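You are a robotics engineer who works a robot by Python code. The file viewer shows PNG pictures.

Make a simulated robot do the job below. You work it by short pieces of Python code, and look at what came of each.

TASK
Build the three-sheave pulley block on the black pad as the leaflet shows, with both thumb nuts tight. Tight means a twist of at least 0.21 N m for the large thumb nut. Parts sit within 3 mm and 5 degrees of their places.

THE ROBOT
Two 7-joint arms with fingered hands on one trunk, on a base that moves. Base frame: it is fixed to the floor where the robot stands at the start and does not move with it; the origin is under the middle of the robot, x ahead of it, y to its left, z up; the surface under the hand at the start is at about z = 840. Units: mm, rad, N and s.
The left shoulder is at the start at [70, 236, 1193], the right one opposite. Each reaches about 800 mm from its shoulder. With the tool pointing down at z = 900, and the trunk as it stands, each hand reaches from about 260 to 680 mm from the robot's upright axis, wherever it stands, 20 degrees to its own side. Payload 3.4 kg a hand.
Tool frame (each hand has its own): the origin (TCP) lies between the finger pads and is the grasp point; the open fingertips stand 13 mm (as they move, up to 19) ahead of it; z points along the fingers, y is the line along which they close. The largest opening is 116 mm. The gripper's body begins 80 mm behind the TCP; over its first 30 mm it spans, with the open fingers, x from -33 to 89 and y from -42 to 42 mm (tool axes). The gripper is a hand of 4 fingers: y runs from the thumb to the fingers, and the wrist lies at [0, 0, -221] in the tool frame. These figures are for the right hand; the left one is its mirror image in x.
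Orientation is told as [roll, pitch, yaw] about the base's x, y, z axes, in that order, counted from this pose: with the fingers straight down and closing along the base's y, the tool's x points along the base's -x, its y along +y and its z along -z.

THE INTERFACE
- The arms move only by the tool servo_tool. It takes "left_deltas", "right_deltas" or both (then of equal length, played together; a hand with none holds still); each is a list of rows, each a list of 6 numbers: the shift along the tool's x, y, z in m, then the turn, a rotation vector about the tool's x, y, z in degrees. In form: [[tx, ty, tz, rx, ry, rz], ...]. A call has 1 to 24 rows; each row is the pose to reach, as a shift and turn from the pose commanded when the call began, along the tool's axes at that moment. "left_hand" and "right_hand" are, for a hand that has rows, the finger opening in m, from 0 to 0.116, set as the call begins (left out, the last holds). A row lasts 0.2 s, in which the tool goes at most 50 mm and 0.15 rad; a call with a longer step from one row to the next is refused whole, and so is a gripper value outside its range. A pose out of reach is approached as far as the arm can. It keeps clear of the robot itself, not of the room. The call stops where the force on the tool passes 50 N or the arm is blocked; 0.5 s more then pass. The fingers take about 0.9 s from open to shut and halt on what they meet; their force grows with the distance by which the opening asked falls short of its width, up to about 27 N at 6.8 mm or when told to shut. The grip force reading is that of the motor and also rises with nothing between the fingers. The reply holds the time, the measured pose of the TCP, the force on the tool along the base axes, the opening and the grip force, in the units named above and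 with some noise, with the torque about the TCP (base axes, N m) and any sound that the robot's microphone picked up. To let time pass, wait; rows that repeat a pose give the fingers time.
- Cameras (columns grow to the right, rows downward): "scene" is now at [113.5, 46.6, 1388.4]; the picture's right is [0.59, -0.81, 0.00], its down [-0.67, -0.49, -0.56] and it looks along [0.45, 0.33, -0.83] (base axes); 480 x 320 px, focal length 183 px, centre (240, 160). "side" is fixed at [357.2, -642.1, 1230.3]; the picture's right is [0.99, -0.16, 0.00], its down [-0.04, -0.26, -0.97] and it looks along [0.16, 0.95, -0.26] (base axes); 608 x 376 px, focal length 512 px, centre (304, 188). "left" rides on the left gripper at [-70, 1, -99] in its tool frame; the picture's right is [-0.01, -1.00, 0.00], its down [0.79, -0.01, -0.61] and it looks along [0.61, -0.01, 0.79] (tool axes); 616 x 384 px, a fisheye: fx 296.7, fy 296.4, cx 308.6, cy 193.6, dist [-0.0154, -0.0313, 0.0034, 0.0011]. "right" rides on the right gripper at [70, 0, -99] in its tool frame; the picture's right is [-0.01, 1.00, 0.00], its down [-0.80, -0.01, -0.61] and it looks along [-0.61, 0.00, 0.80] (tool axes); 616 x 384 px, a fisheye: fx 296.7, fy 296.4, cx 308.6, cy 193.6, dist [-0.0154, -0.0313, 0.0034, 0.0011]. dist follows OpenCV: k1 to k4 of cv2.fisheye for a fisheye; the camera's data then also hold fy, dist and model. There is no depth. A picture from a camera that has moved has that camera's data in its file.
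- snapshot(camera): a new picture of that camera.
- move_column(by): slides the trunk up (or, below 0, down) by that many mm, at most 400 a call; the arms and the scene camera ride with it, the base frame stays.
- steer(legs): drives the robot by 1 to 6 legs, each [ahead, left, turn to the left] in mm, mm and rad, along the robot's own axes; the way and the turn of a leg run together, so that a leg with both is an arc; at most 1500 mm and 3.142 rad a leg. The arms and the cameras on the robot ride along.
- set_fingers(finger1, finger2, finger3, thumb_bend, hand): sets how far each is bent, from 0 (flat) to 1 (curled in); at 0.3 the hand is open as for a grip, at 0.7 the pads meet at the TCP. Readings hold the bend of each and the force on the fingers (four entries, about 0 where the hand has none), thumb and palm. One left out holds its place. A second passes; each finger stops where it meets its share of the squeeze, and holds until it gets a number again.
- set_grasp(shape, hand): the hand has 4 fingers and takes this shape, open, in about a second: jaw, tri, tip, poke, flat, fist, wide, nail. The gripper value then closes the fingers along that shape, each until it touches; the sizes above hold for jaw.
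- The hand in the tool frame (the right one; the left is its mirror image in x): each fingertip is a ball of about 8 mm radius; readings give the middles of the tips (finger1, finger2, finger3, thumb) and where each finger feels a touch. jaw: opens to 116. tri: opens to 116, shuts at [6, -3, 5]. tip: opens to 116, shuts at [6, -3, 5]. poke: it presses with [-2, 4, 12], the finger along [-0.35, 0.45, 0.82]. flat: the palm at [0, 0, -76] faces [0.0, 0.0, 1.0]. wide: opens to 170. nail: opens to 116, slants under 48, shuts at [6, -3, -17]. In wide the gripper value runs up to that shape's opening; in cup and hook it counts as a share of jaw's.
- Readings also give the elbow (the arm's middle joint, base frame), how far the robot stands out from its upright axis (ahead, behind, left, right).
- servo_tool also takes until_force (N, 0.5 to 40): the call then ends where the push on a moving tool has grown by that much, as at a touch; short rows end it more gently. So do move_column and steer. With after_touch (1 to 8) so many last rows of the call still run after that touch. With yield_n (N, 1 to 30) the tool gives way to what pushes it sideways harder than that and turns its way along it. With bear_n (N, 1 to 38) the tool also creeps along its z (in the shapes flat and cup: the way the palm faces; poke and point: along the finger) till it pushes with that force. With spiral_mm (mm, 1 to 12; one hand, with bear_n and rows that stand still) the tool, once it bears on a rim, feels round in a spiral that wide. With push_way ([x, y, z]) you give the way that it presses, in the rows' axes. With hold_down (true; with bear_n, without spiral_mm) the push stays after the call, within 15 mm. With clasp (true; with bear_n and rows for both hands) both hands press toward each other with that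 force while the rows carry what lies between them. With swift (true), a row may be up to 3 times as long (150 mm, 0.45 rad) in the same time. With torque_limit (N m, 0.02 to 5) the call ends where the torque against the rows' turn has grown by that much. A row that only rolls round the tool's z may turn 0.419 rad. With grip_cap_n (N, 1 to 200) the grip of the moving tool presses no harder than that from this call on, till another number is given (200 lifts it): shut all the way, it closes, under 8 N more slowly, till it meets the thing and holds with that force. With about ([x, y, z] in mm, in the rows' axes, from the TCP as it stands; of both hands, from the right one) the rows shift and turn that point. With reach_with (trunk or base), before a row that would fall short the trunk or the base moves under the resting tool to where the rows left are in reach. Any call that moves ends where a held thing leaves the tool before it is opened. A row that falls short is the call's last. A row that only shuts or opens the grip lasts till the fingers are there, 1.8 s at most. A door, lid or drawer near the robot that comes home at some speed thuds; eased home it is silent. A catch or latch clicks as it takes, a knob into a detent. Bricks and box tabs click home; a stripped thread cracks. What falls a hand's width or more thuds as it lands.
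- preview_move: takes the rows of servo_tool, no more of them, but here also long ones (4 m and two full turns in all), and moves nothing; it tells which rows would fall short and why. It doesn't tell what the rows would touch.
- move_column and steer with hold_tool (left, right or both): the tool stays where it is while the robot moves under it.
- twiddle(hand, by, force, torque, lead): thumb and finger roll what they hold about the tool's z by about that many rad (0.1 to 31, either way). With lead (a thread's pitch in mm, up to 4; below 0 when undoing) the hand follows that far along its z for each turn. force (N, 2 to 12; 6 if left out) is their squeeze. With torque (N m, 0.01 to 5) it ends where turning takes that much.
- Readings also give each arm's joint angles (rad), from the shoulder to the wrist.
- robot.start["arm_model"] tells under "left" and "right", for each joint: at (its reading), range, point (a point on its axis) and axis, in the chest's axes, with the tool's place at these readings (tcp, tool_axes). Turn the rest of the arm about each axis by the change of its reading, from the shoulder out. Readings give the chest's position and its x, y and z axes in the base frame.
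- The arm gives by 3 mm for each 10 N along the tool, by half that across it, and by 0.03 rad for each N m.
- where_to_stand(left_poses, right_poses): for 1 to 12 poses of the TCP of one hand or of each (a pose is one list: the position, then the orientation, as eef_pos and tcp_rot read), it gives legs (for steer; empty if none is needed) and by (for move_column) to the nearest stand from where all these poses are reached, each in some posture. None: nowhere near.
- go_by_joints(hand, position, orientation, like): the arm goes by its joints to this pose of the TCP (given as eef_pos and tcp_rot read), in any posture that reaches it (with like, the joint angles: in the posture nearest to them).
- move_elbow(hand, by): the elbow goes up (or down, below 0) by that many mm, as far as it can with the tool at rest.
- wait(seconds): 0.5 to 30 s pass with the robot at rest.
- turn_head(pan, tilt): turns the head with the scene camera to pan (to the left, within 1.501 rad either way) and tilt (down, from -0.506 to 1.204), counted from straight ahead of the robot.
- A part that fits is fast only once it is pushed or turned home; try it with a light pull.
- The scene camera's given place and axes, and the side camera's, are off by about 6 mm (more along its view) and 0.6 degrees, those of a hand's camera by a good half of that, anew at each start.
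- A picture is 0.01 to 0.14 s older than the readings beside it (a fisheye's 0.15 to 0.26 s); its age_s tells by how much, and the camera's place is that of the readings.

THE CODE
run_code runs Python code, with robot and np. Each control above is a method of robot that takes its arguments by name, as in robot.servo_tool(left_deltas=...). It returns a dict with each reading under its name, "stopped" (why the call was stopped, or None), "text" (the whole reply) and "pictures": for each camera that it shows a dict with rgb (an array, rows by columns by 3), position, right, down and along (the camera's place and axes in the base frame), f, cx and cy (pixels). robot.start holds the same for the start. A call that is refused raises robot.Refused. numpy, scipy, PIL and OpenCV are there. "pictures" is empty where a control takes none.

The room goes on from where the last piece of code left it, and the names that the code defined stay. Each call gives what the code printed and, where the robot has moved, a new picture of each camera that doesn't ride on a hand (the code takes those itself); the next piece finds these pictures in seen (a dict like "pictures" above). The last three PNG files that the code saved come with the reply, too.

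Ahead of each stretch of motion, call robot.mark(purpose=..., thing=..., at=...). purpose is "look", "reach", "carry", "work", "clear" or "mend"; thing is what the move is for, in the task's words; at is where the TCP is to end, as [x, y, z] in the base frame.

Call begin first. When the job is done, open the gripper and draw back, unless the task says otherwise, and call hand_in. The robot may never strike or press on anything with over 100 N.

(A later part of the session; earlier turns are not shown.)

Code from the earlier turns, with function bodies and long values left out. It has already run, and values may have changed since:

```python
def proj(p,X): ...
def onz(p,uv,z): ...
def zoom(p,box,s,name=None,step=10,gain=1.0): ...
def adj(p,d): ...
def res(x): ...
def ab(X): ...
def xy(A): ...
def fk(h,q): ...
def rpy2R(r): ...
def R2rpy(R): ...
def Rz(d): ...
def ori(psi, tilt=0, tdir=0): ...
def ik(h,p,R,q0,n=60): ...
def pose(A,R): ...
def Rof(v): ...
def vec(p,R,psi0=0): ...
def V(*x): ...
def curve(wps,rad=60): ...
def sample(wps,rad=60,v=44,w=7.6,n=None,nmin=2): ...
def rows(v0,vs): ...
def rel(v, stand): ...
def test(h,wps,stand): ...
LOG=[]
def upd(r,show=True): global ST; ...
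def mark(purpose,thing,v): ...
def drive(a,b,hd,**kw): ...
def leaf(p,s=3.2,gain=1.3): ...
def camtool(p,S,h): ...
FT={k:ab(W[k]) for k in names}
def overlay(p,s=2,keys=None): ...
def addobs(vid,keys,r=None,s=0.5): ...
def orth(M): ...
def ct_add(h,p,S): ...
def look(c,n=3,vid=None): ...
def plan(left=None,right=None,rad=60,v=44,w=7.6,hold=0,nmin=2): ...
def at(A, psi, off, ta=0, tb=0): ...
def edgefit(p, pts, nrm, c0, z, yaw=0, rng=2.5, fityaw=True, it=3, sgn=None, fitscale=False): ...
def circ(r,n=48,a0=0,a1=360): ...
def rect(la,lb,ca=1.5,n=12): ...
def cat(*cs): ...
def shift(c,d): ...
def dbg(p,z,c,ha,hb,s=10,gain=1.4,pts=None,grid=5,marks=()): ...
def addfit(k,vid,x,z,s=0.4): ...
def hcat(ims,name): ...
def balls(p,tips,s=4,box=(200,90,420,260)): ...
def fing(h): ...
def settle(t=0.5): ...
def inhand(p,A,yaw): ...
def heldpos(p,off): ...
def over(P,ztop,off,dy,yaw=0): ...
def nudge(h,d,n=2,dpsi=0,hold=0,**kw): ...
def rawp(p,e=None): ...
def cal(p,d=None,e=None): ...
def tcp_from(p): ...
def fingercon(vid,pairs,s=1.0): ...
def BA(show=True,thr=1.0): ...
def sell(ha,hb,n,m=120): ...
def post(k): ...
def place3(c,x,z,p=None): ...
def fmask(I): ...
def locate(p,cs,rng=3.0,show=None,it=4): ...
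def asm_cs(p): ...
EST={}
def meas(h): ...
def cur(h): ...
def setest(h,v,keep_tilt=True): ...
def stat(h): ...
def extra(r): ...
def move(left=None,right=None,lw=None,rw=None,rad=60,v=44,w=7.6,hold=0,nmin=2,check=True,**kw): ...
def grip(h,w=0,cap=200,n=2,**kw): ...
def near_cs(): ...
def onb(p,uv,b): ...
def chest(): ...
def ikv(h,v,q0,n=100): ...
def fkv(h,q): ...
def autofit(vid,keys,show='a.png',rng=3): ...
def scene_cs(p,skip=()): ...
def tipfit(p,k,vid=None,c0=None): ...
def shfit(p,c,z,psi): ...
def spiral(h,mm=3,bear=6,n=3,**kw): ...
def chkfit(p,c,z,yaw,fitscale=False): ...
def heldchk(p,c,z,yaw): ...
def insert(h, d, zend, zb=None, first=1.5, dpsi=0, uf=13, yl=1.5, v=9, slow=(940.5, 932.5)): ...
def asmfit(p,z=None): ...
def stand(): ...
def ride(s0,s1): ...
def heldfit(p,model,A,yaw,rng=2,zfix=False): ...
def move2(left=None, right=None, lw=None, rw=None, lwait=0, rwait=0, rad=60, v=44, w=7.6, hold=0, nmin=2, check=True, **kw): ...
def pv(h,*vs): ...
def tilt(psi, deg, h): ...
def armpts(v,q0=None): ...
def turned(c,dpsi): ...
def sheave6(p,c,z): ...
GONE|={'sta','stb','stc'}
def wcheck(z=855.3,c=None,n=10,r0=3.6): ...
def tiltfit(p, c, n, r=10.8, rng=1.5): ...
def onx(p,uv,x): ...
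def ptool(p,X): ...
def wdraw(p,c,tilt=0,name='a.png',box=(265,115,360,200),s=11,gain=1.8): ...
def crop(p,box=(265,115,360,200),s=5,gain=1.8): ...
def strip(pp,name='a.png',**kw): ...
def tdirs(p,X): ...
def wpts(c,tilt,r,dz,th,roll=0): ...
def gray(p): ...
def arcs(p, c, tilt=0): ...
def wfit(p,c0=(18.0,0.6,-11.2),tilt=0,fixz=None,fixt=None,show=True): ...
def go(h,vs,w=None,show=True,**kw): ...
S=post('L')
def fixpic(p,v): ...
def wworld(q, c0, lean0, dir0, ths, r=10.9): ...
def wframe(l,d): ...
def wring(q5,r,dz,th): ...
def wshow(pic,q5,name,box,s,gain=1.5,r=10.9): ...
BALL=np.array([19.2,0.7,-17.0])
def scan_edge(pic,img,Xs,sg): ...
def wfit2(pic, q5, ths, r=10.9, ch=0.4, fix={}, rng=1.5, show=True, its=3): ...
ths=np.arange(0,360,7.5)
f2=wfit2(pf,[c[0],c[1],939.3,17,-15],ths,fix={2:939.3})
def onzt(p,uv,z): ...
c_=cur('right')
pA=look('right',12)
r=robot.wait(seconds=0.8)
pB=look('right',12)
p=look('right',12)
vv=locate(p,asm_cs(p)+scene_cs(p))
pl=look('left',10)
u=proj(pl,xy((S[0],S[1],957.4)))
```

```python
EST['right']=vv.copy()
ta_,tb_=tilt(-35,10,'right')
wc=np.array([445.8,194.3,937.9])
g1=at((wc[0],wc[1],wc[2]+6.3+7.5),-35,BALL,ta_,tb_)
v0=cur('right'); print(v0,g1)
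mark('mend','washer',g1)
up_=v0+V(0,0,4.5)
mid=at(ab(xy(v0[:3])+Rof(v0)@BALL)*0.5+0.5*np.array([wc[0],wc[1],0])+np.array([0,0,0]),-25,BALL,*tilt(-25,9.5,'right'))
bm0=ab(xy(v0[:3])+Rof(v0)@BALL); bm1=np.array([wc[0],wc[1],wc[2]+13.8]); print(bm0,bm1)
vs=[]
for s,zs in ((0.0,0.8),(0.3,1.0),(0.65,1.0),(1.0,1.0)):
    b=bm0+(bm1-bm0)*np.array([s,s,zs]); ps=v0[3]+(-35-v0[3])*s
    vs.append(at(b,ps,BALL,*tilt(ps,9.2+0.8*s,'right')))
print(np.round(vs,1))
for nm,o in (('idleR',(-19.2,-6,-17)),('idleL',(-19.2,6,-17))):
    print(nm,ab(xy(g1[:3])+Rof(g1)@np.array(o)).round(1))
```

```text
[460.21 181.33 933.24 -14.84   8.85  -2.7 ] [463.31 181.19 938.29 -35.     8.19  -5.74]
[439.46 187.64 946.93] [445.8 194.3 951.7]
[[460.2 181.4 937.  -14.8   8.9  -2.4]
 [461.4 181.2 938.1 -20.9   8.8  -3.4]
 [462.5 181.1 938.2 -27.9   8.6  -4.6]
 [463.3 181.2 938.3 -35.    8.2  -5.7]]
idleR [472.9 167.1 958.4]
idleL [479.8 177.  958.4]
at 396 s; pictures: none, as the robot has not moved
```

```python
go('right',vs)
g2=g1+V(0,0,-3.0)
go('right',[g1,g2,g2],w=31,grip_cap_n=6)
fing('right')
p=look('right',12)
vv=locate(p,asm_cs(p)+scene_cs(p)); print(vv,cur('right'))
pf=fixpic(p,vv)
zoom(p,(235,85,395,255),6,'a.png',gain=1.6)
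zoom(look('side',10),(190,170,240,220),18,'b.png',gain=1.5)
dbg(pf,936.5,(454,188),26,26,s=18,gain=1.6).save('c.png')
```

```text
right t 397.2 [463.5, 181.4, 938.8, -34.9, 7.9, -5.7] F [ 0.8 -0.6  0.6] T [0.   0.01 0.  ] w 0.0 g 2.0 stop None
right t 398.8 [463.6, 180.8, 936.1, -34.8, 8.1, -5.8] F [ 0.8 -0.   0.8] T [0.   0.   0.02] w 30.8 g 0.0 stop None
  nail tips [[19.0, 24.1, -17.4], [-18.9, 23.0, -16.9], [-18.7, -22.4, -18.0], [18.8, -22.7, -18.1]] bend [0.63, 0.63, 0.63, 0.48] ff [0.0, 0.1, 0.0, 0.0, 0.1, 0.1] []
  locate: e [ 0.87 -0.42  0.52 -0.01  0.01  0.01] inliers 45 / 66
[464.31 180.75 936.55 -34.8    8.14  -5.77] [463.31 181.19 935.29 -35.     8.19  -5.74]
at 399 s; pictures: scene, side, a.png, b.png, c.png
```

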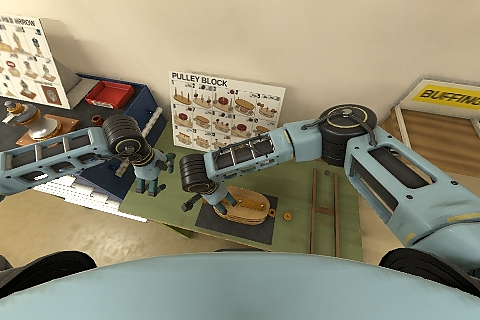

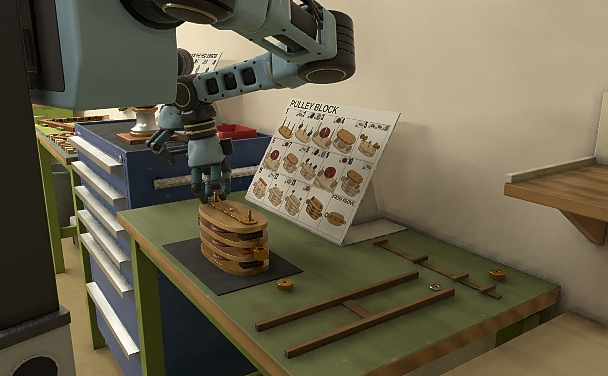

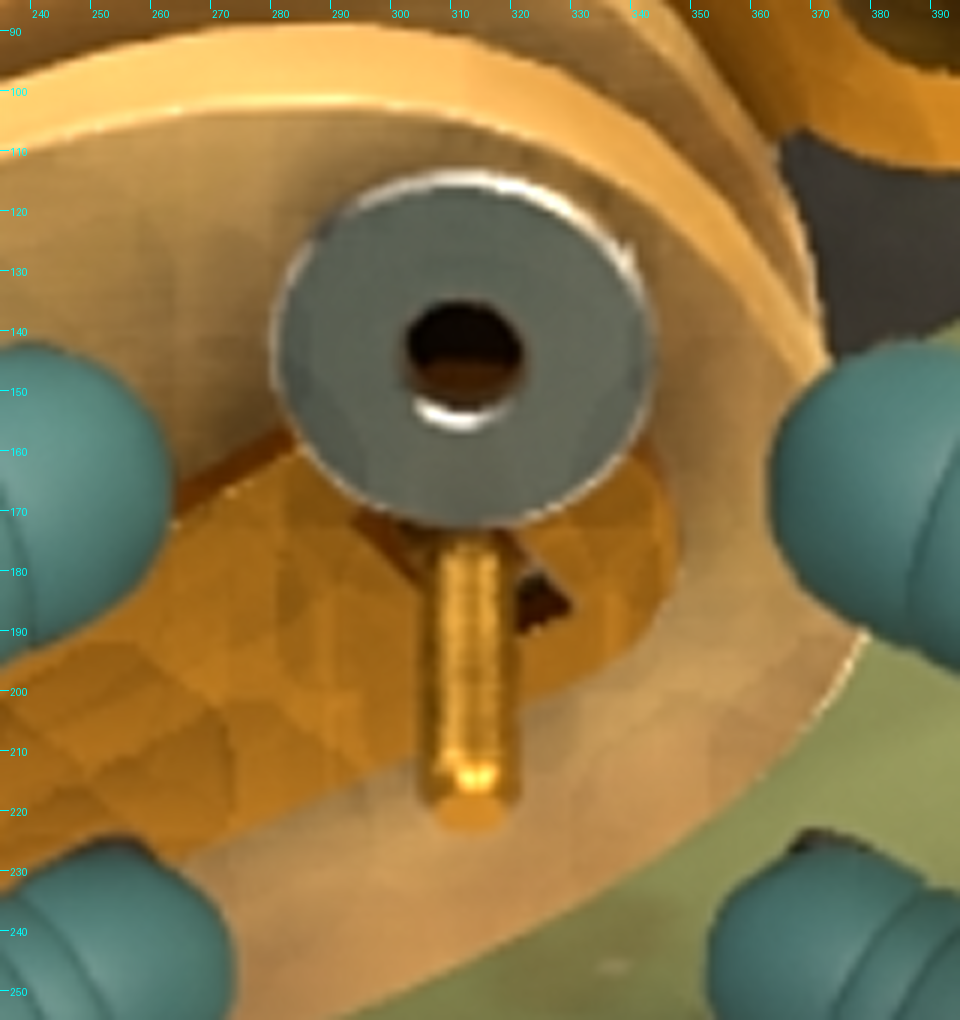

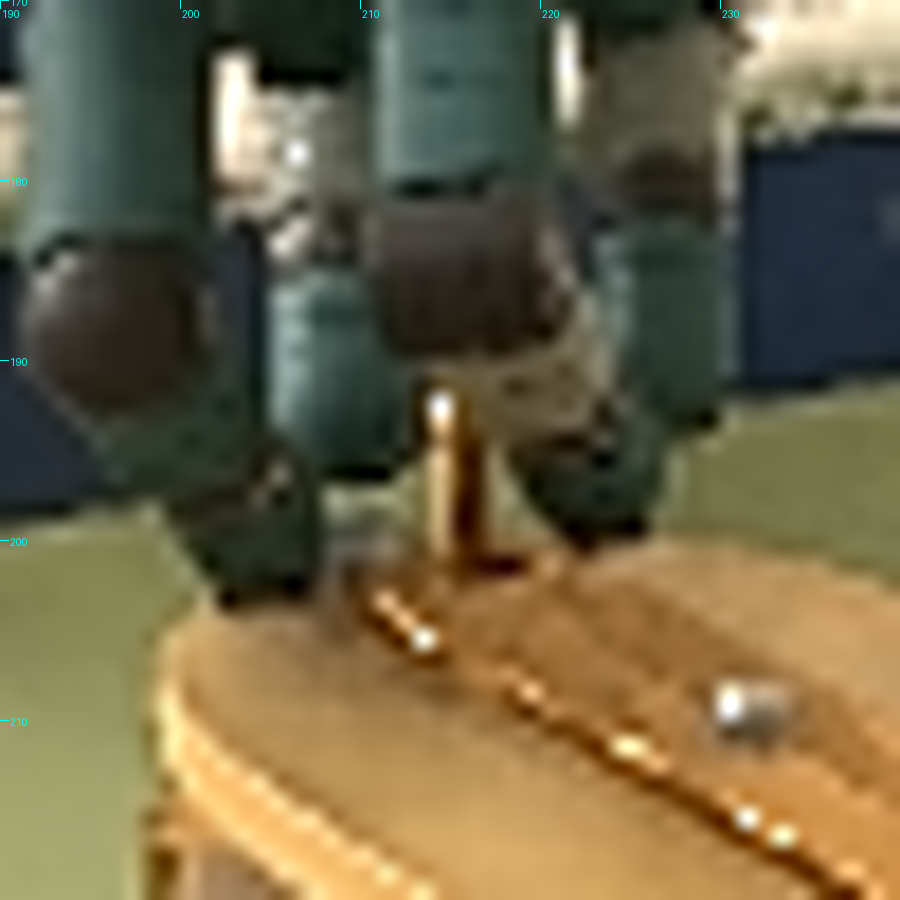

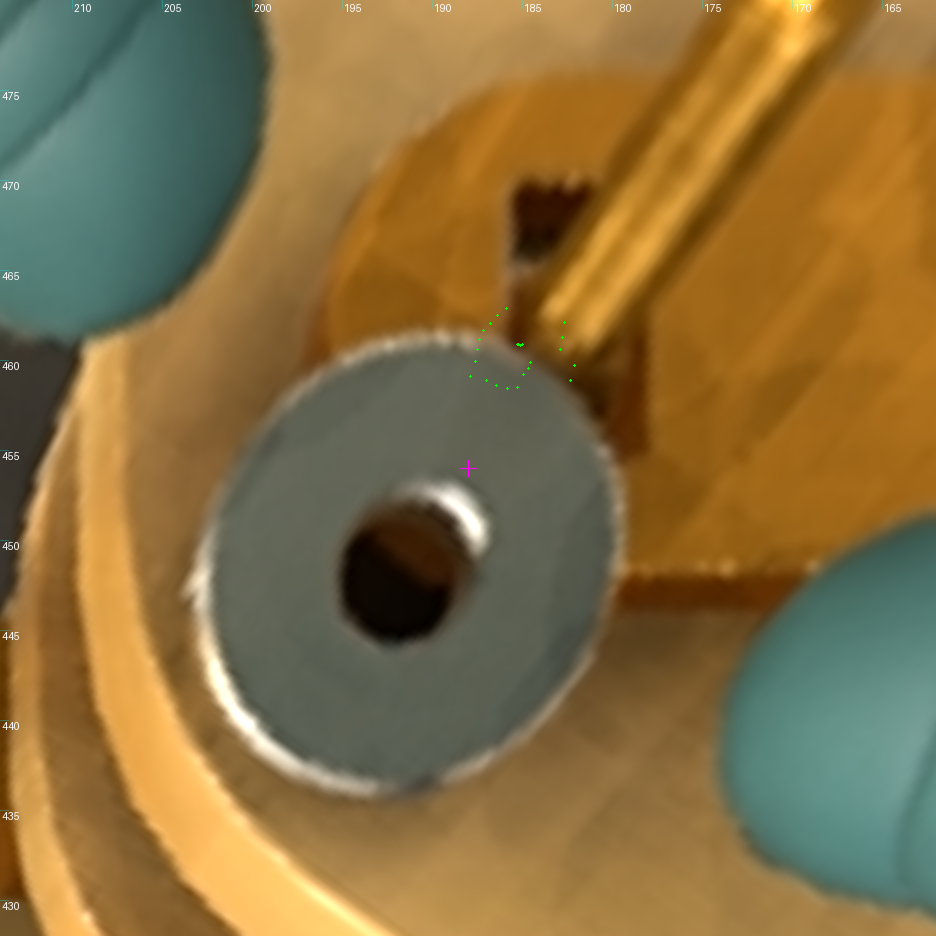

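```python
c=ab(onz(pf,(311.8,145.3),939.0)); print(c)
f3=wfit2(pf,[c[0],c[1],939.0,14,-35],ths,r=11.42)
f4=wfit2(pf,[c[0],c[1],939.0,14,-35],ths,r=11.42,fix={2:939.3})
print('prev',f2)
print('tip',[ab(onz(pf,(313.0,220.0),z)).round(2) for z in (957.4,958.4,959.4)], tipfit(pf,'L')[0])
pl=look('left',10); u=proj(pl,xy((S[0],S[1],957.4))); print(u)
zoom(pl,(int(u[0])-50,int(u[1])-50,int(u[0])+30,int(u[1])+30),11,'c.png',gain=1.2)
wshow(pf,f4,'a.png',(272,105,352,185),12,r=11.1)
```

```text
[445.89 194.11 939.  ]
wfit2 [445.43 194.19 940.06  11.45 -11.42  11.42] rms 0.12
wfit2 [445.91 193.86 939.3   11.61 -11.68  11.52] rms 0.12
prev [443.27 189.92 939.3   10.95 -35.49  11.42]
tip [array([461.51, 183.57, 957.4 ]), array([460.43, 184.3 , 958.4 ]), array([459.36, 185.03, 959.4 ])] [460.59 184.24   0.  ]
[308.27 326.05]
at 399 s; pictures: c.png, a.png
```

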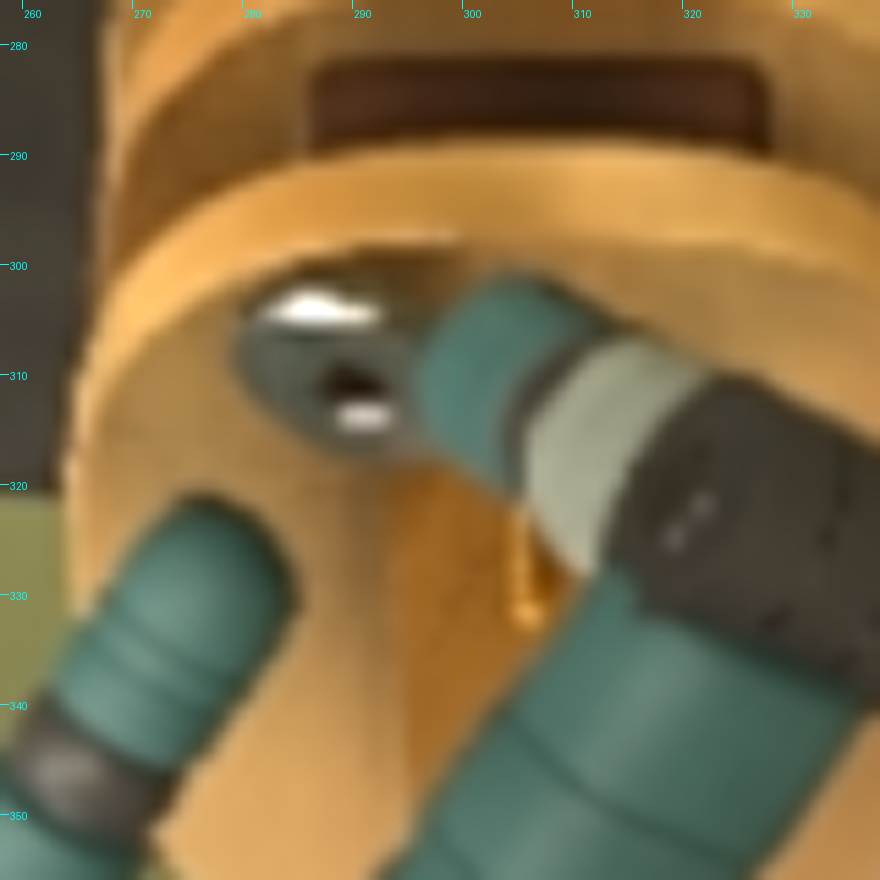

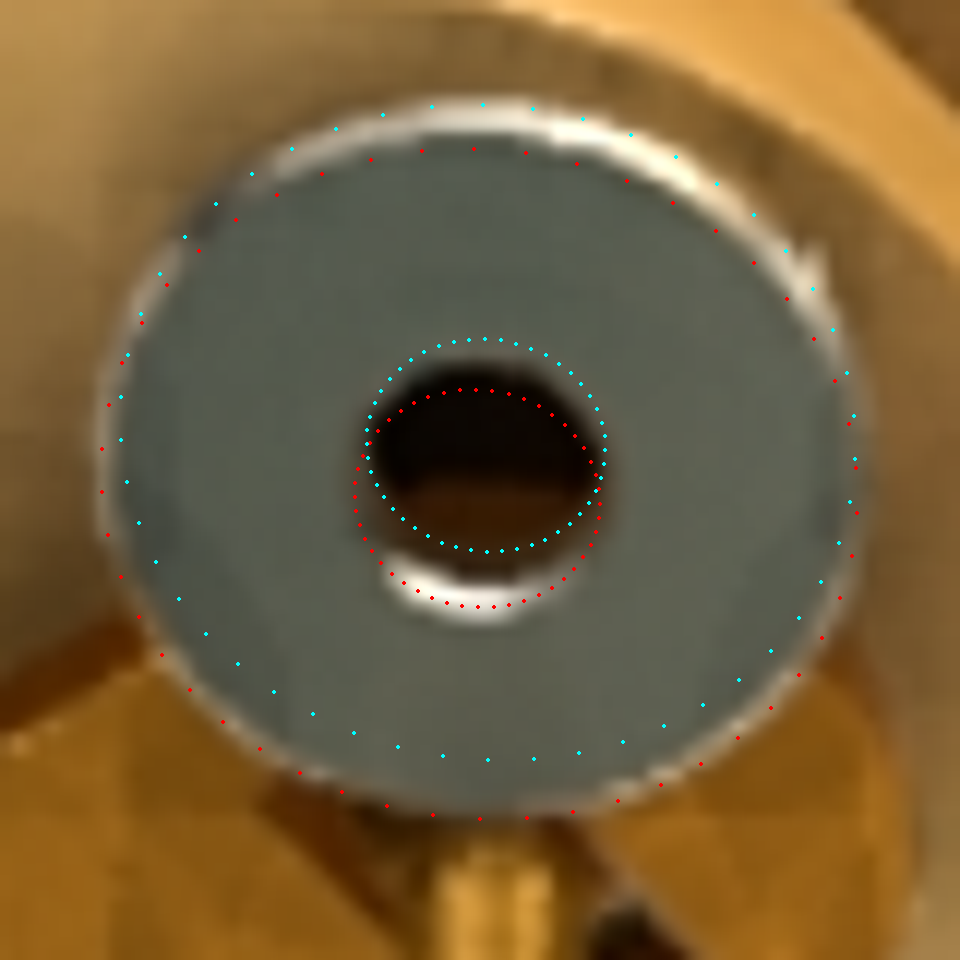

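```python
wc=np.array([445.3,194.4,940.0])
e=cur('right'); e[:3]+=0.4*(vv[:3]-e[:3]); e[3:]=vv[3:]; EST['right']=e
g0=at(wc,vv[3],np.array([19.1,0.7,-12.2]),vv[4],vv[5]); print(e,g0)
mark('mend','washer',g0)
go('right',[e+(g0-e)*0.6,g0,g0],w=26.5)
fing('right')
p=look('right',12)
vv=locate(p,asm_cs(p)+scene_cs(p)); print(vv,cur('right'))
pf=fixpic(p,vv)
f3=wfit2(pf,[*wc,12,-15],ths,r=11.42)
P,R=tcp_from(pf); print('in hand',(R.T@(xy(f3[:3])-P)).round(2),(R.T@(xy(wc)-P)).round(2))
zoom(p,(235,105,395,265),6,'a.png',gain=1.6)
```

```text
[463.71 181.01 935.79 -34.8    8.14  -5.77] [462.07 181.87 931.29 -34.8    8.14  -5.77]
right t 399.9 [461.4, 181.5, 932.0, -34.8, 8.1, -5.7] F [ 0.2 -0.5  0.5] T [-0.01 -0.02 -0.06] w 26.2 g 0.2 stop None
  nail tips [[19.0, 21.6, -16.9], [-19.2, 20.7, -16.7], [-18.8, -21.2, -17.2], [19.2, -20.3, -18.3]] bend [0.65, 0.65, 0.65, 0.48] ff [0.0, 0.0, 0.0, 0.1, 0.0, 0.1] []
  locate: e [ 0.36 -0.68 -0.41 -0.03  0.01  0.02] inliers 50 / 70
[462.38 180.95 931.61 -34.79   8.02  -5.71] [462.07 181.87 931.29 -34.8    8.14  -5.77]
wfit2 [446.58 193.87 940.48  13.12 -17.31  11.42] rms 0.153
in hand [ 18.53   1.57 -12.22] [ 19.95   1.28 -11.97]
at 400 s; pictures: scene, side, a.png
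```

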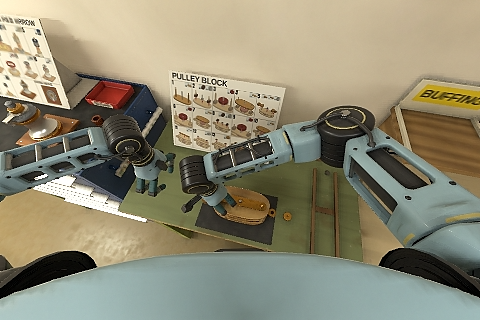

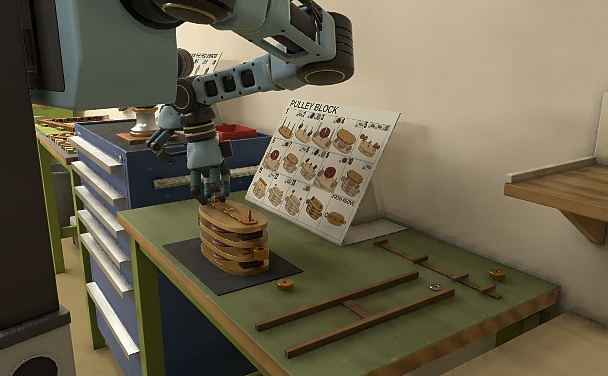

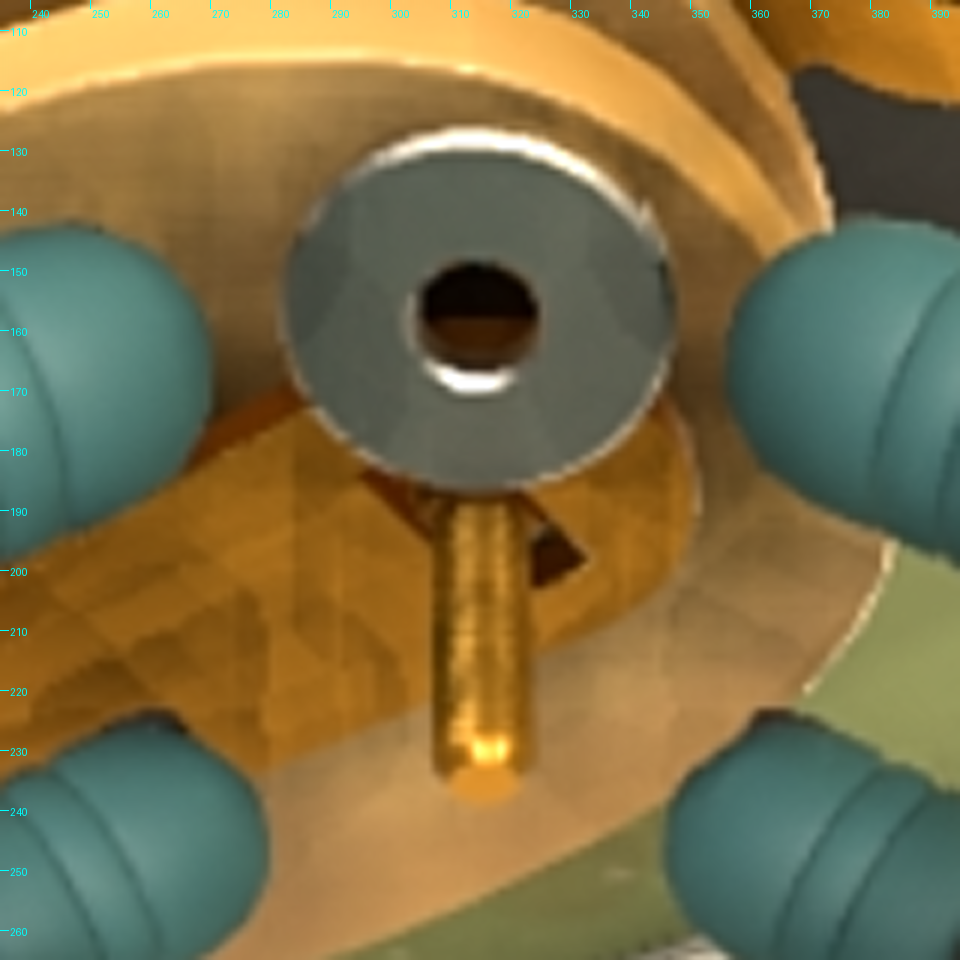

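```python
p_open=p; pf_open=pf; f_open=f3.copy(); vv_open=vv.copy()
c_=cur('right')
go('right',[c_]*6,w=0,grip_cap_n=8)
fing('right')
p=look('right',12)
vv=locate(p,asm_cs(p)+scene_cs(p)); print(vv,cur('right'))
pf=fixpic(p,vv)
zoom(p,(235,105,395,265),6,'a.png',gain=1.6)
```

```text
right t 402.2 [461.1, 181.6, 932.3, -34.8, 8.0, -5.7] F [-0.2  0.2  1.1] T [-0.01  0.04 -0.01] w 8.5 g 4.6 stop None
  nail tips [[18.8, 13.0, -19.3], [-19.0, 7.4, -17.6], [-19.1, -5.8, -17.3], [19.9, -13.8, -18.4]] bend [0.72, 0.76, 0.76, 0.48] ff [3.1, 0.0, 0.0, 0.0, 3.0, 0.1] [('right_touch', [[15.7, 9.1, -10.7], None, None, [18.8, -11.4, -9.3]])]
  locate: e [ 0.49 -0.64 -0.4  -0.02  0.01  0.02] inliers 33 / 49
[462.16 181.1  931.86 -34.79   8.    -5.66] [462.07 181.87 931.29 -34.8    8.14  -5.77]
at 402 s; pictures: scene, side, a.png
```

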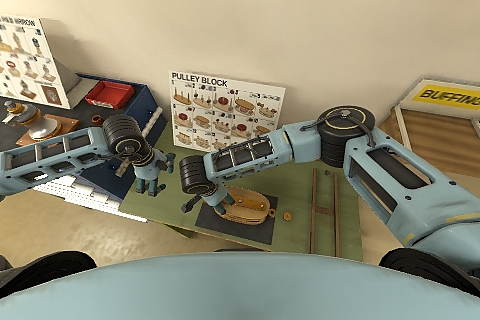

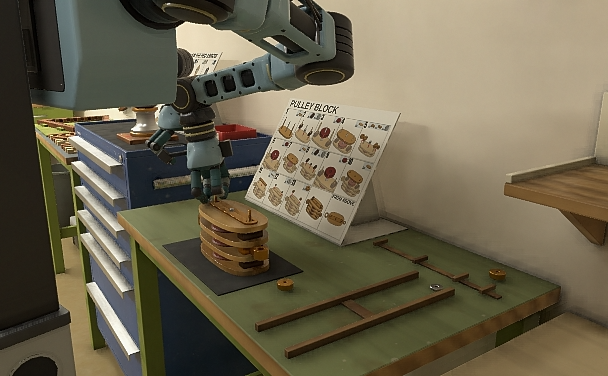

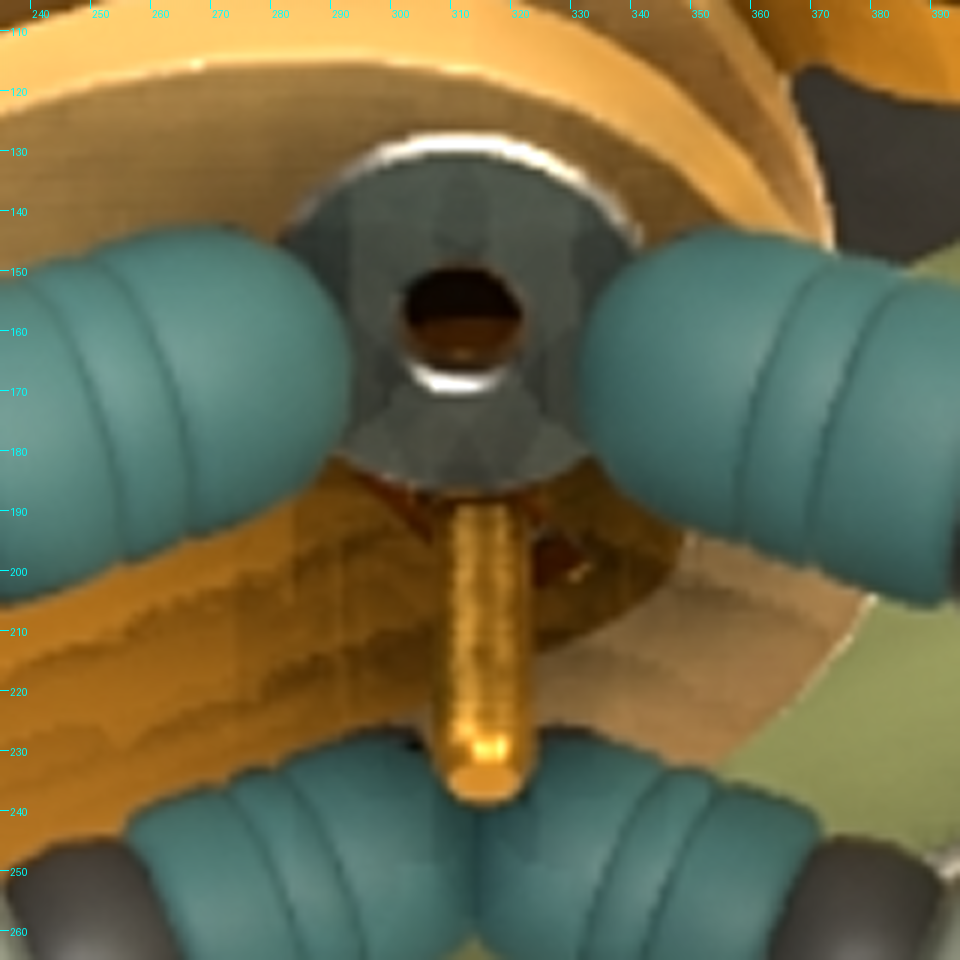

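```python
P,R=tcp_from(pf)
def cen(pic,uv,rad,fn):
    im=gray(pic); return None
o=arcs(p,(18.6,0.5,-12.1)); print({k:x.mean(0).round(2).tolist() for k,x in o.items()})
o0=arcs(p_open,(18.6,1.3,-12.1)); print({k:x.mean(0).round(2).tolist() for k,x in o0.items()})
wt=onzt(p,(311.7,159.2),-12.0); print('washer top in hand',wt.round(2))
Wtop=ab(P+R@wt); print('world',Wtop.round(2))
for z in (956.4,957.4,958.4): print(ab(onz(pf,(315.8,235.0),z)).round(2), ab(onz(pf_open,(315.8,235.0),z)).round(2))
print(tipfit(pf,'L')[0],tipfit(pf_open,'L')[0])
from PIL import ImageDraw
def zm(p,box,s,name,marks=(),gain=1.6):
    im=crop(p,box,s,gain); d=ImageDraw.Draw(im)
    for u,w in marks:
        x=(u+0.5-box[0])*s;y=(w+0.5-box[1])*s
        d.line((x-8,y,x+8,y),fill='cyan'); d.line((x,y-8,x,y+8),fill='cyan')
    im.save(name)
zm(p,(295,140,330,180),22,'a.png',[(311.7,159.2)])
zm(p,(298,215,333,250),22,'b.png',[(315.8,235.0)],gain=1.3)
```

```text
{'far': [311.23, 186.04], 'near': [310.77, 134.19], 'holeN': [310.9, 151.68]}
{'far': [313.17, 185.65], 'near': [312.94, 133.72], 'holeN': [313.34, 151.23]}
washer top in hand [ 18.78   0.75 -12.  ]
world [445.72 193.46 940.49]
[464.73 181.88 956.4 ] [464.78 181.99 956.4 ]
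[463.53 182.67 957.4 ] [463.59 182.79 957.4 ]
[462.34 183.47 958.4 ] [462.39 183.58 958.4 ]
[461.49 182.49   0.  ] [459.44 182.91   0.  ]
at 402 s; pictures: a.png, b.png
```

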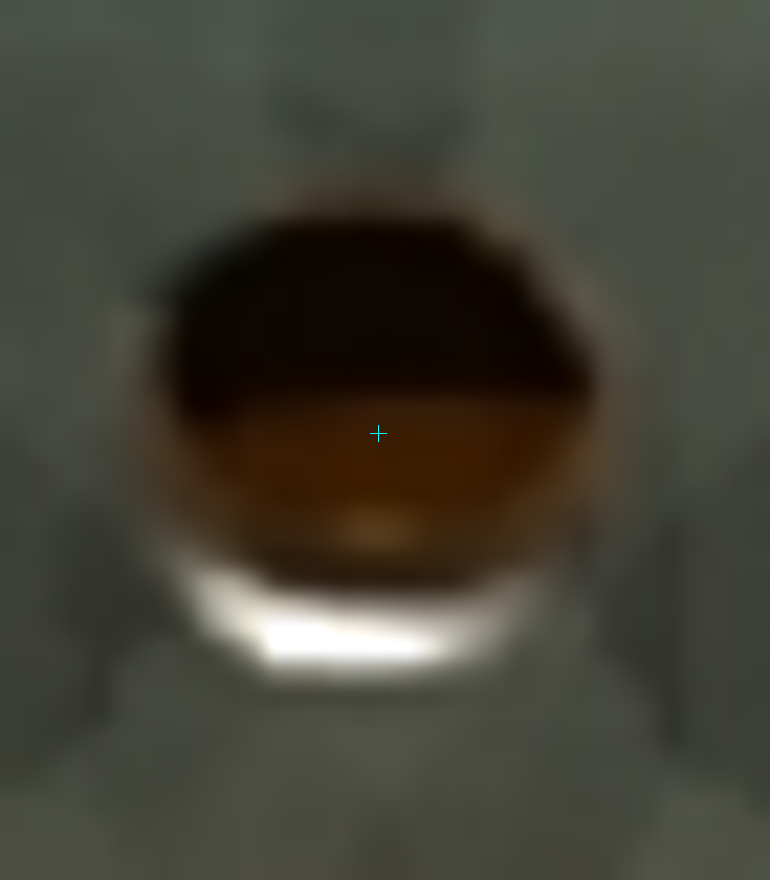

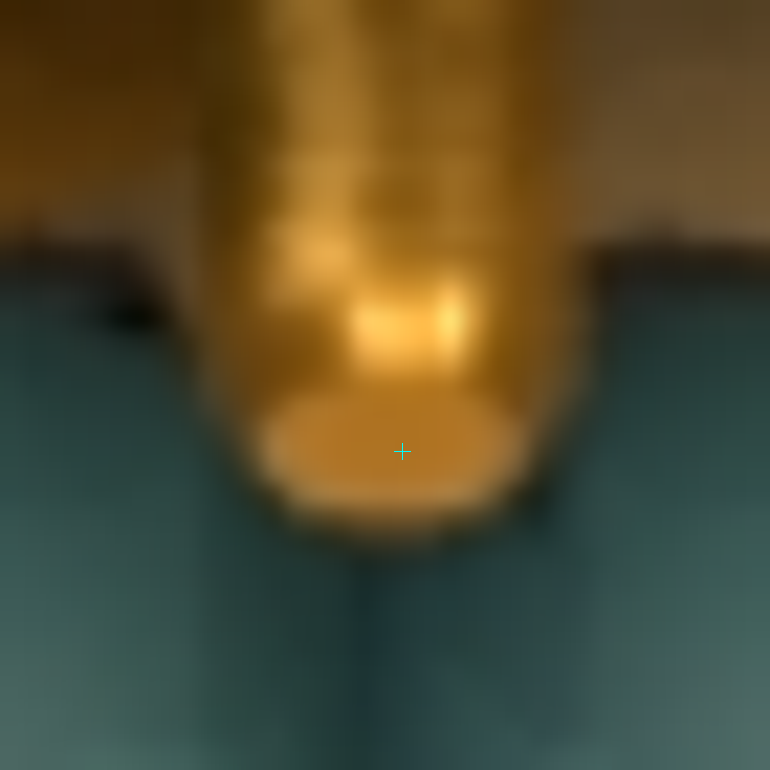

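```python
T=ab(onz(pf,(315.3,234.8),959.2)); 
dv=T[:2]-Wtop[:2]; dirv=dv/np.linalg.norm(dv)
B=Wtop+np.array([*(0.69*dirv),-2.4])
s0=-(T[:2]-B[:2])@dirv; h0=B[2]-T[2]
print('T',T.round(2),'B',B.round(2),'dir',np.degrees(np.arctan2(dirv[1],dirv[0])).round(1),s0,h0)
path=[(s0,-6),(s0+0.5,4.5),(-10,5.8),(-4.4,2.55),(-1.6,0.5),(0.6,-1.3),(1.3,-3.8),(0.8,-9)]
c_=cur('right')
vs=[c_+V(*(dirv*(s-s0)),h-h0) for s,h in path]
print(np.round(vs,1))
mark('carry','washer',vs[-1])
r=go('right',vs,w=0)
fing('right')
p=look('right',12)
zoom(p,(235,85,395,265),5,'a.png',gain=1.6)
zoom(look('side',10),(195,165,245,215),18,'b.png',gain=1.5)
pl=look('left',10); u=proj(pl,xy((S[0],S[1],957.4)))
zoom(pl,(int(u[0])-50,int(u[1])-50,int(u[0])+30,int(u[1])+30),11,'c.png',gain=1.2)
```

```text
T [461.18 184.03 959.2 ] B [446.31 193.1  938.09] dir -31.4 -17.411674294058052 -21.114695481359263
[[462.1 181.9 946.4 -34.8   8.1  -5.8]
 [462.5 181.6 956.9 -34.8   8.1  -5.8]
 [468.4 178.  958.2 -34.8   8.1  -5.8]
 [473.2 175.1 955.  -34.8   8.1  -5.8]
 [475.6 173.6 952.9 -34.8   8.1  -5.8]
 [477.5 172.5 951.1 -34.8   8.1  -5.8]
 [478.  172.1 948.6 -34.8   8.1  -5.8]
 [477.6 172.4 943.4 -34.8   8.1  -5.8]]
right t 404.3 [476.0, 172.5, 945.0, -34.9, 8.0, -5.8] F [-0.3  0.   0.8] T [-0.    0.02 -0.02] w 7.7 g 5.5 stop None
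  nail tips [[18.5, 12.9, -18.6], [-19.0, 7.4, -17.6], [-19.1, -5.8, -17.3], [18.8, -12.8, -18.2]] bend [0.72, 0.76, 0.77, 0.48] ff [2.8, 0.0, 0.1, 0.1, 3.3, 0.1] [('right_touch', [[15.7, 9.9, -9.8], None, None, [17.1, -10.3, -9.9]])]
at 404 s; pictures: scene, side, a.png, b.png, c.png
```

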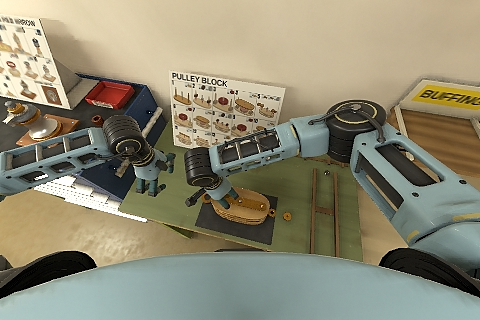

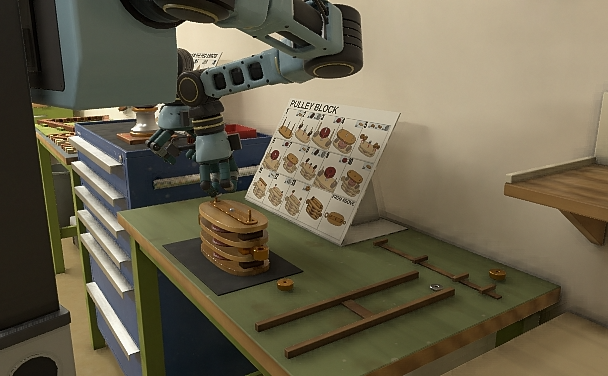

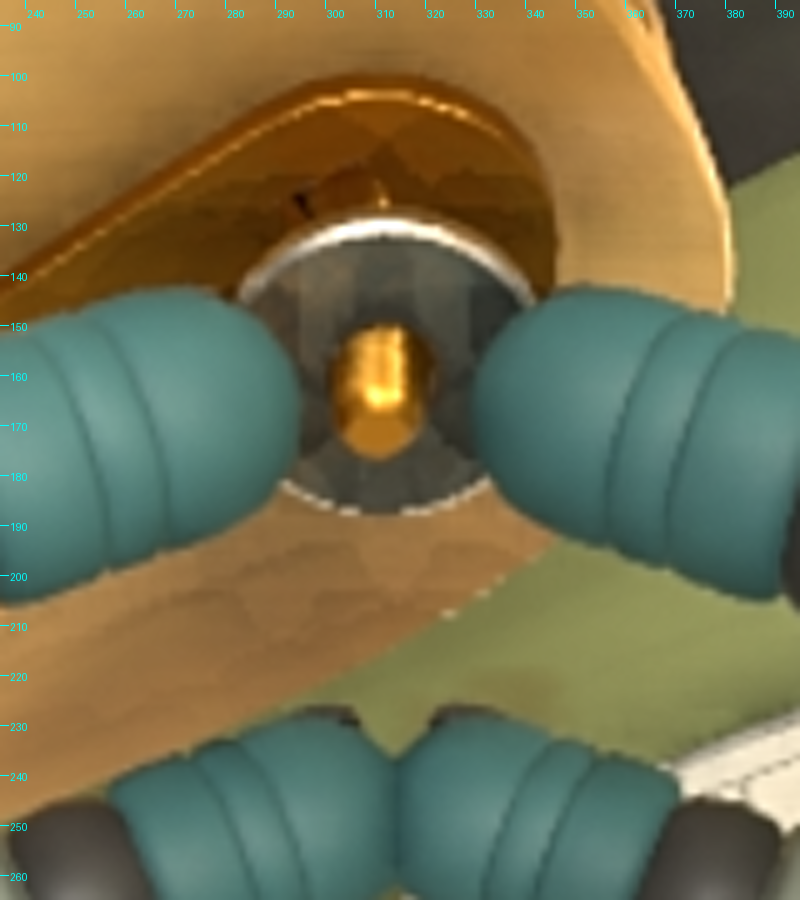

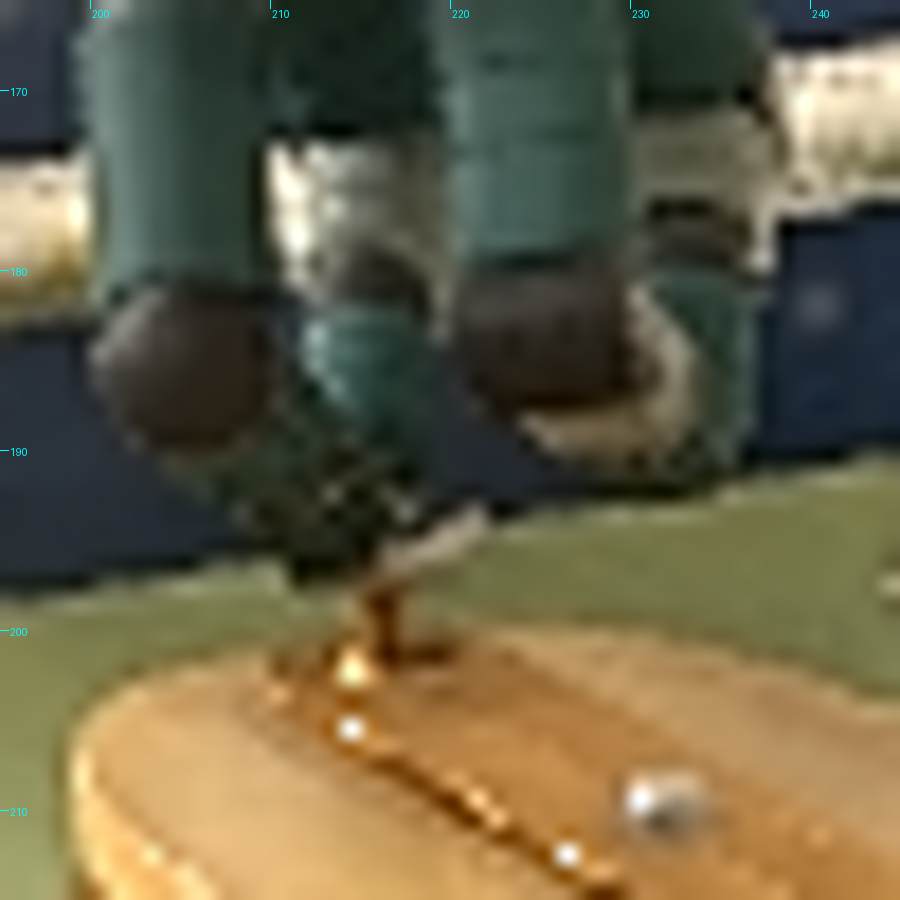

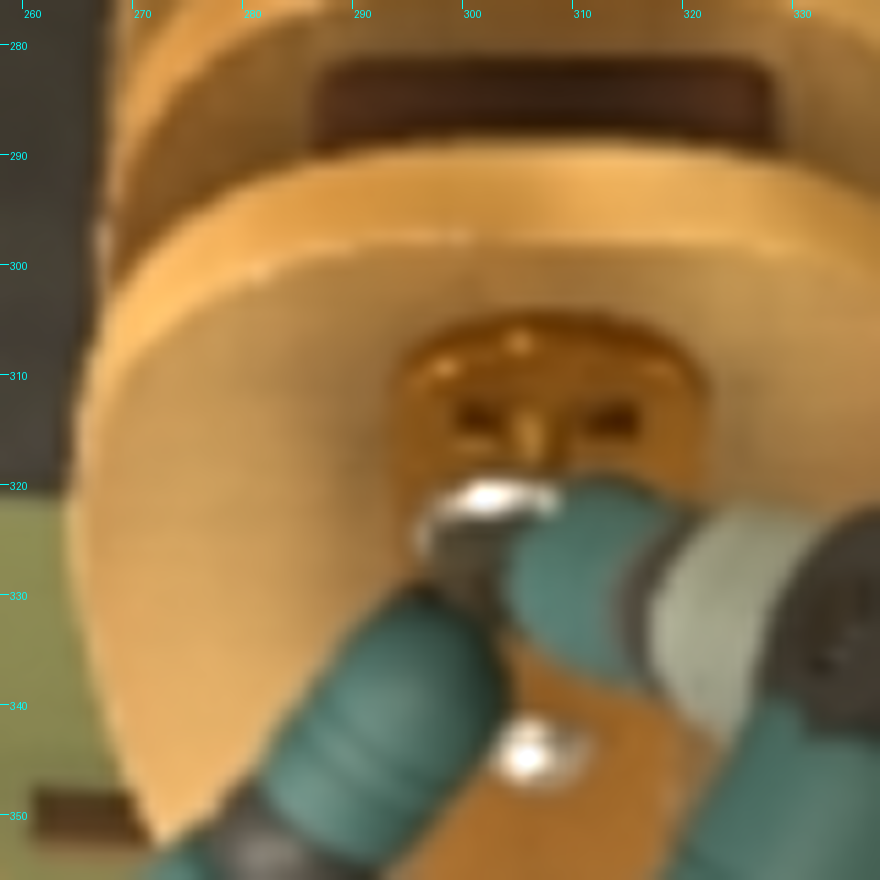

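```python
c_=cur('right'); offw=np.array([18.5,0.7,-10.8])
W0=ab(xy(c_[:3])+Rof(c_)@offw); W0[:2]-=0.2*dirv
vs=[at(W0+np.array([0,0,-dz]),c_[3],offw,*tilt(c_[3],t,'right')) for dz,t in ((3,7),(7,4),(10.5,3))]
mark('carry','washer',vs[-1])
r=go('right',vs,w=0)
fing('right')
p=look('right',12)
zoom(p,(235,85,395,265),5,'a.png',gain=1.6)
zoom(look('side',10),(195,165,245,215),18,'b.png',gain=1.5)
```

```text
right t 405.3 [474.3, 172.9, 932.2, -34.9, 2.7, -1.8] F [1.4 0.2 4.1] T [ 0.02  0.1  -0.05] w 7.7 g 6.2 stop None
  nail tips [[18.5, 12.9, -18.6], [-19.0, 7.4, -17.6], [-19.1, -5.8, -17.3], [18.8, -12.8, -18.2]] bend [0.72, 0.76, 0.77, 0.48] ff [5.1, 0.0, 0.1, 0.1, 4.6, 0.1] [('right_touch', [[16.7, 9.8, -10.1], None, None, [16.8, -10.2, -10.0]])]
at 405 s; pictures: scene, side, a.png, b.png
```

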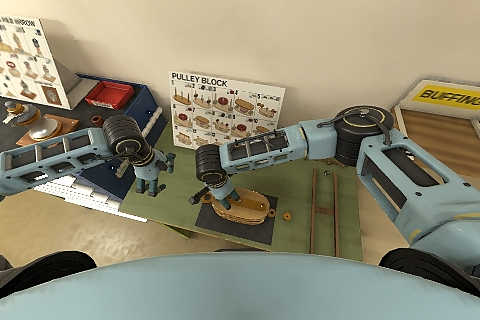

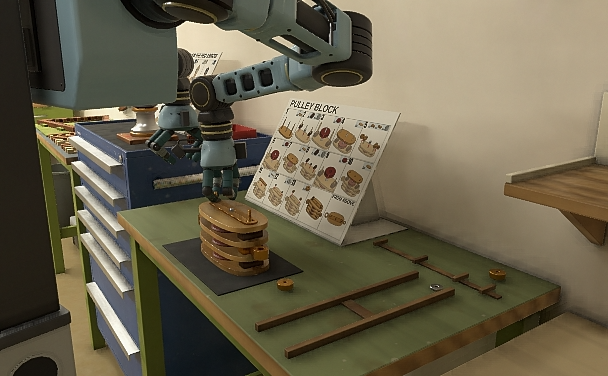

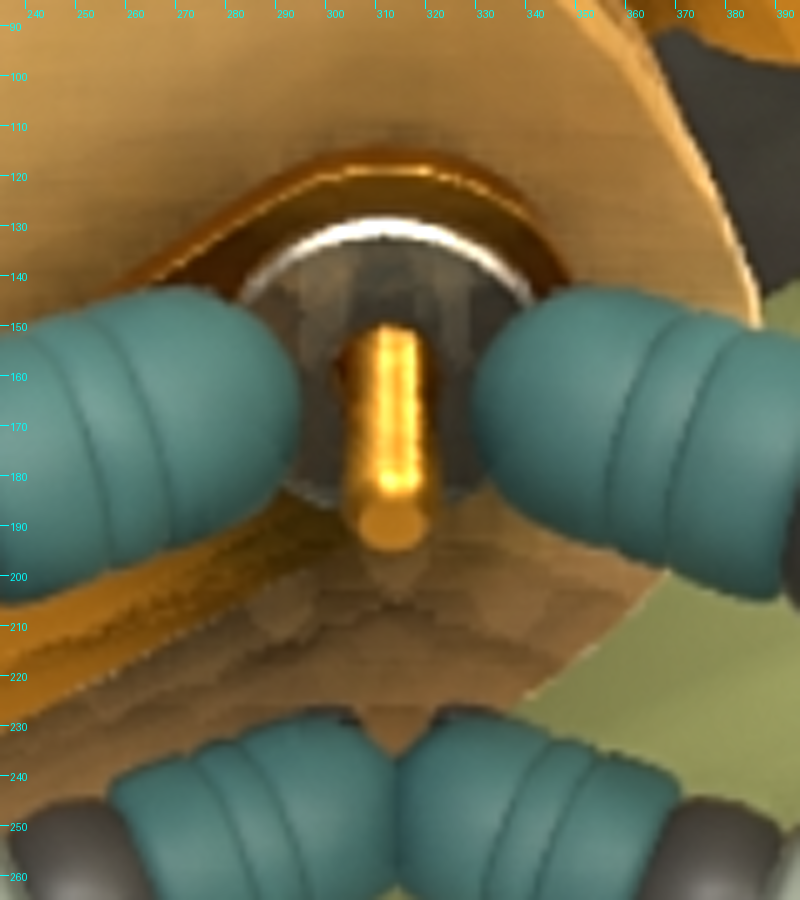

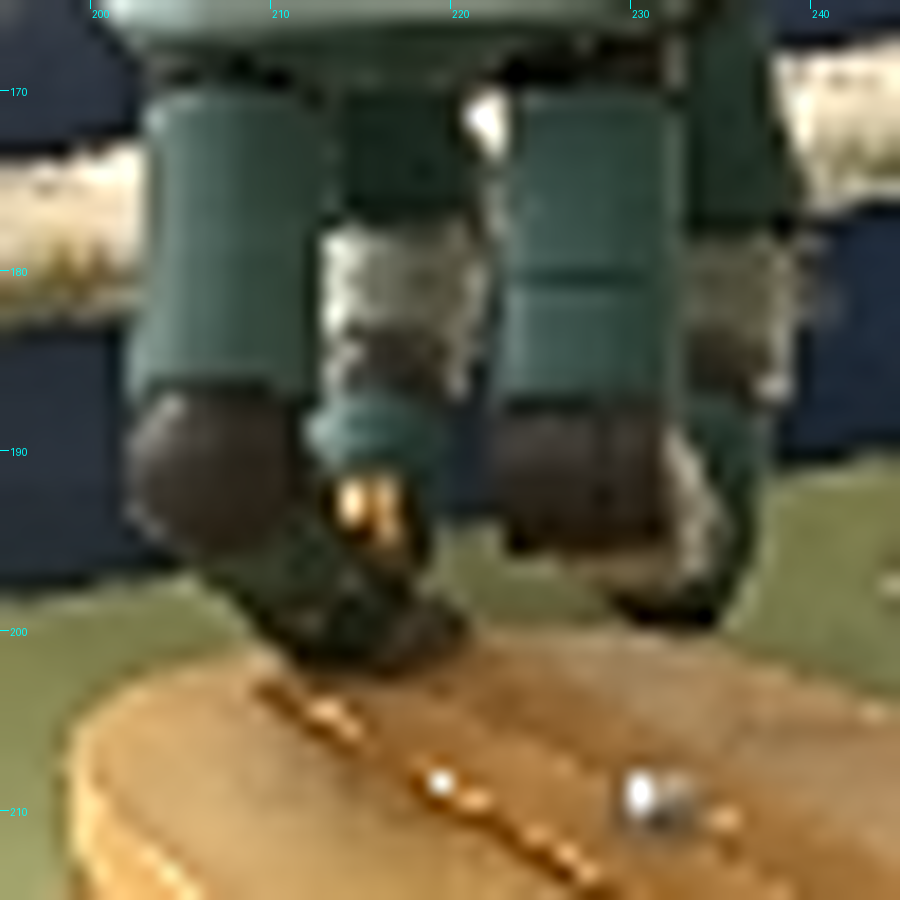

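```python
sd=look('side',12); sc=look('scene',12)
u=proj(sd,xy((687,-198,843))); print(u)
zoom(sd,(int(u[0])-35,int(u[1])-25,int(u[0])+35,int(u[1])+25),14,'a.png',gain=1.4)
u2=proj(sc,xy((687,-198,843))); print(u2)
zoom(sc,(int(u2[0])-25,int(u2[1])-25,int(u2[0])+25,int(u2[1])+25),16,'b.png',gain=1.4)
print({k:np.round(x,1).tolist() if hasattr(x,'__len__') else x for k,x in FT.items() if k not in GONE} if isinstance(FT,dict) else FT)
print(LOG[-1]['robot x, y, heading'],LOG[-1]['right_joint angles'],LOG[-1]["right joints allow a turn about the tool's z of"])
```

```text
[434.73 286.3 ]
[329.   171.57]
{'nutN': [472.7, -56.4, 853.4], 'nutF': [804.6, -231.1, 853.4], 'w1': [690.3, -203.5, 843.9], 'w2': [742.2, -256.5, 855.3], 'tipL': [458.1, 184.5, 957.5], 'tipR': [457.4, 42.7, 957.5], 'tipC': [458.1, 113.7, 941.5], 'baseC': [457.8, 113.4, 853.0], 'padFL': [369.5, 252.8, 842.4], 'padFR': [368.0, -16.0, 842.4], 'padBL': [537.4, 252.4, 842.4], 'padBR': [537.3, -15.6, 842.3], 'tabBR': [870.0, -311.1, 839.4]}
[133.8, 108.0, 0.678] [1.281, 0.086, -1.829, 1.721, 1.199, -1.393, 1.0] [2.618, -4.014]
at 405 s; pictures: a.png, b.png
```

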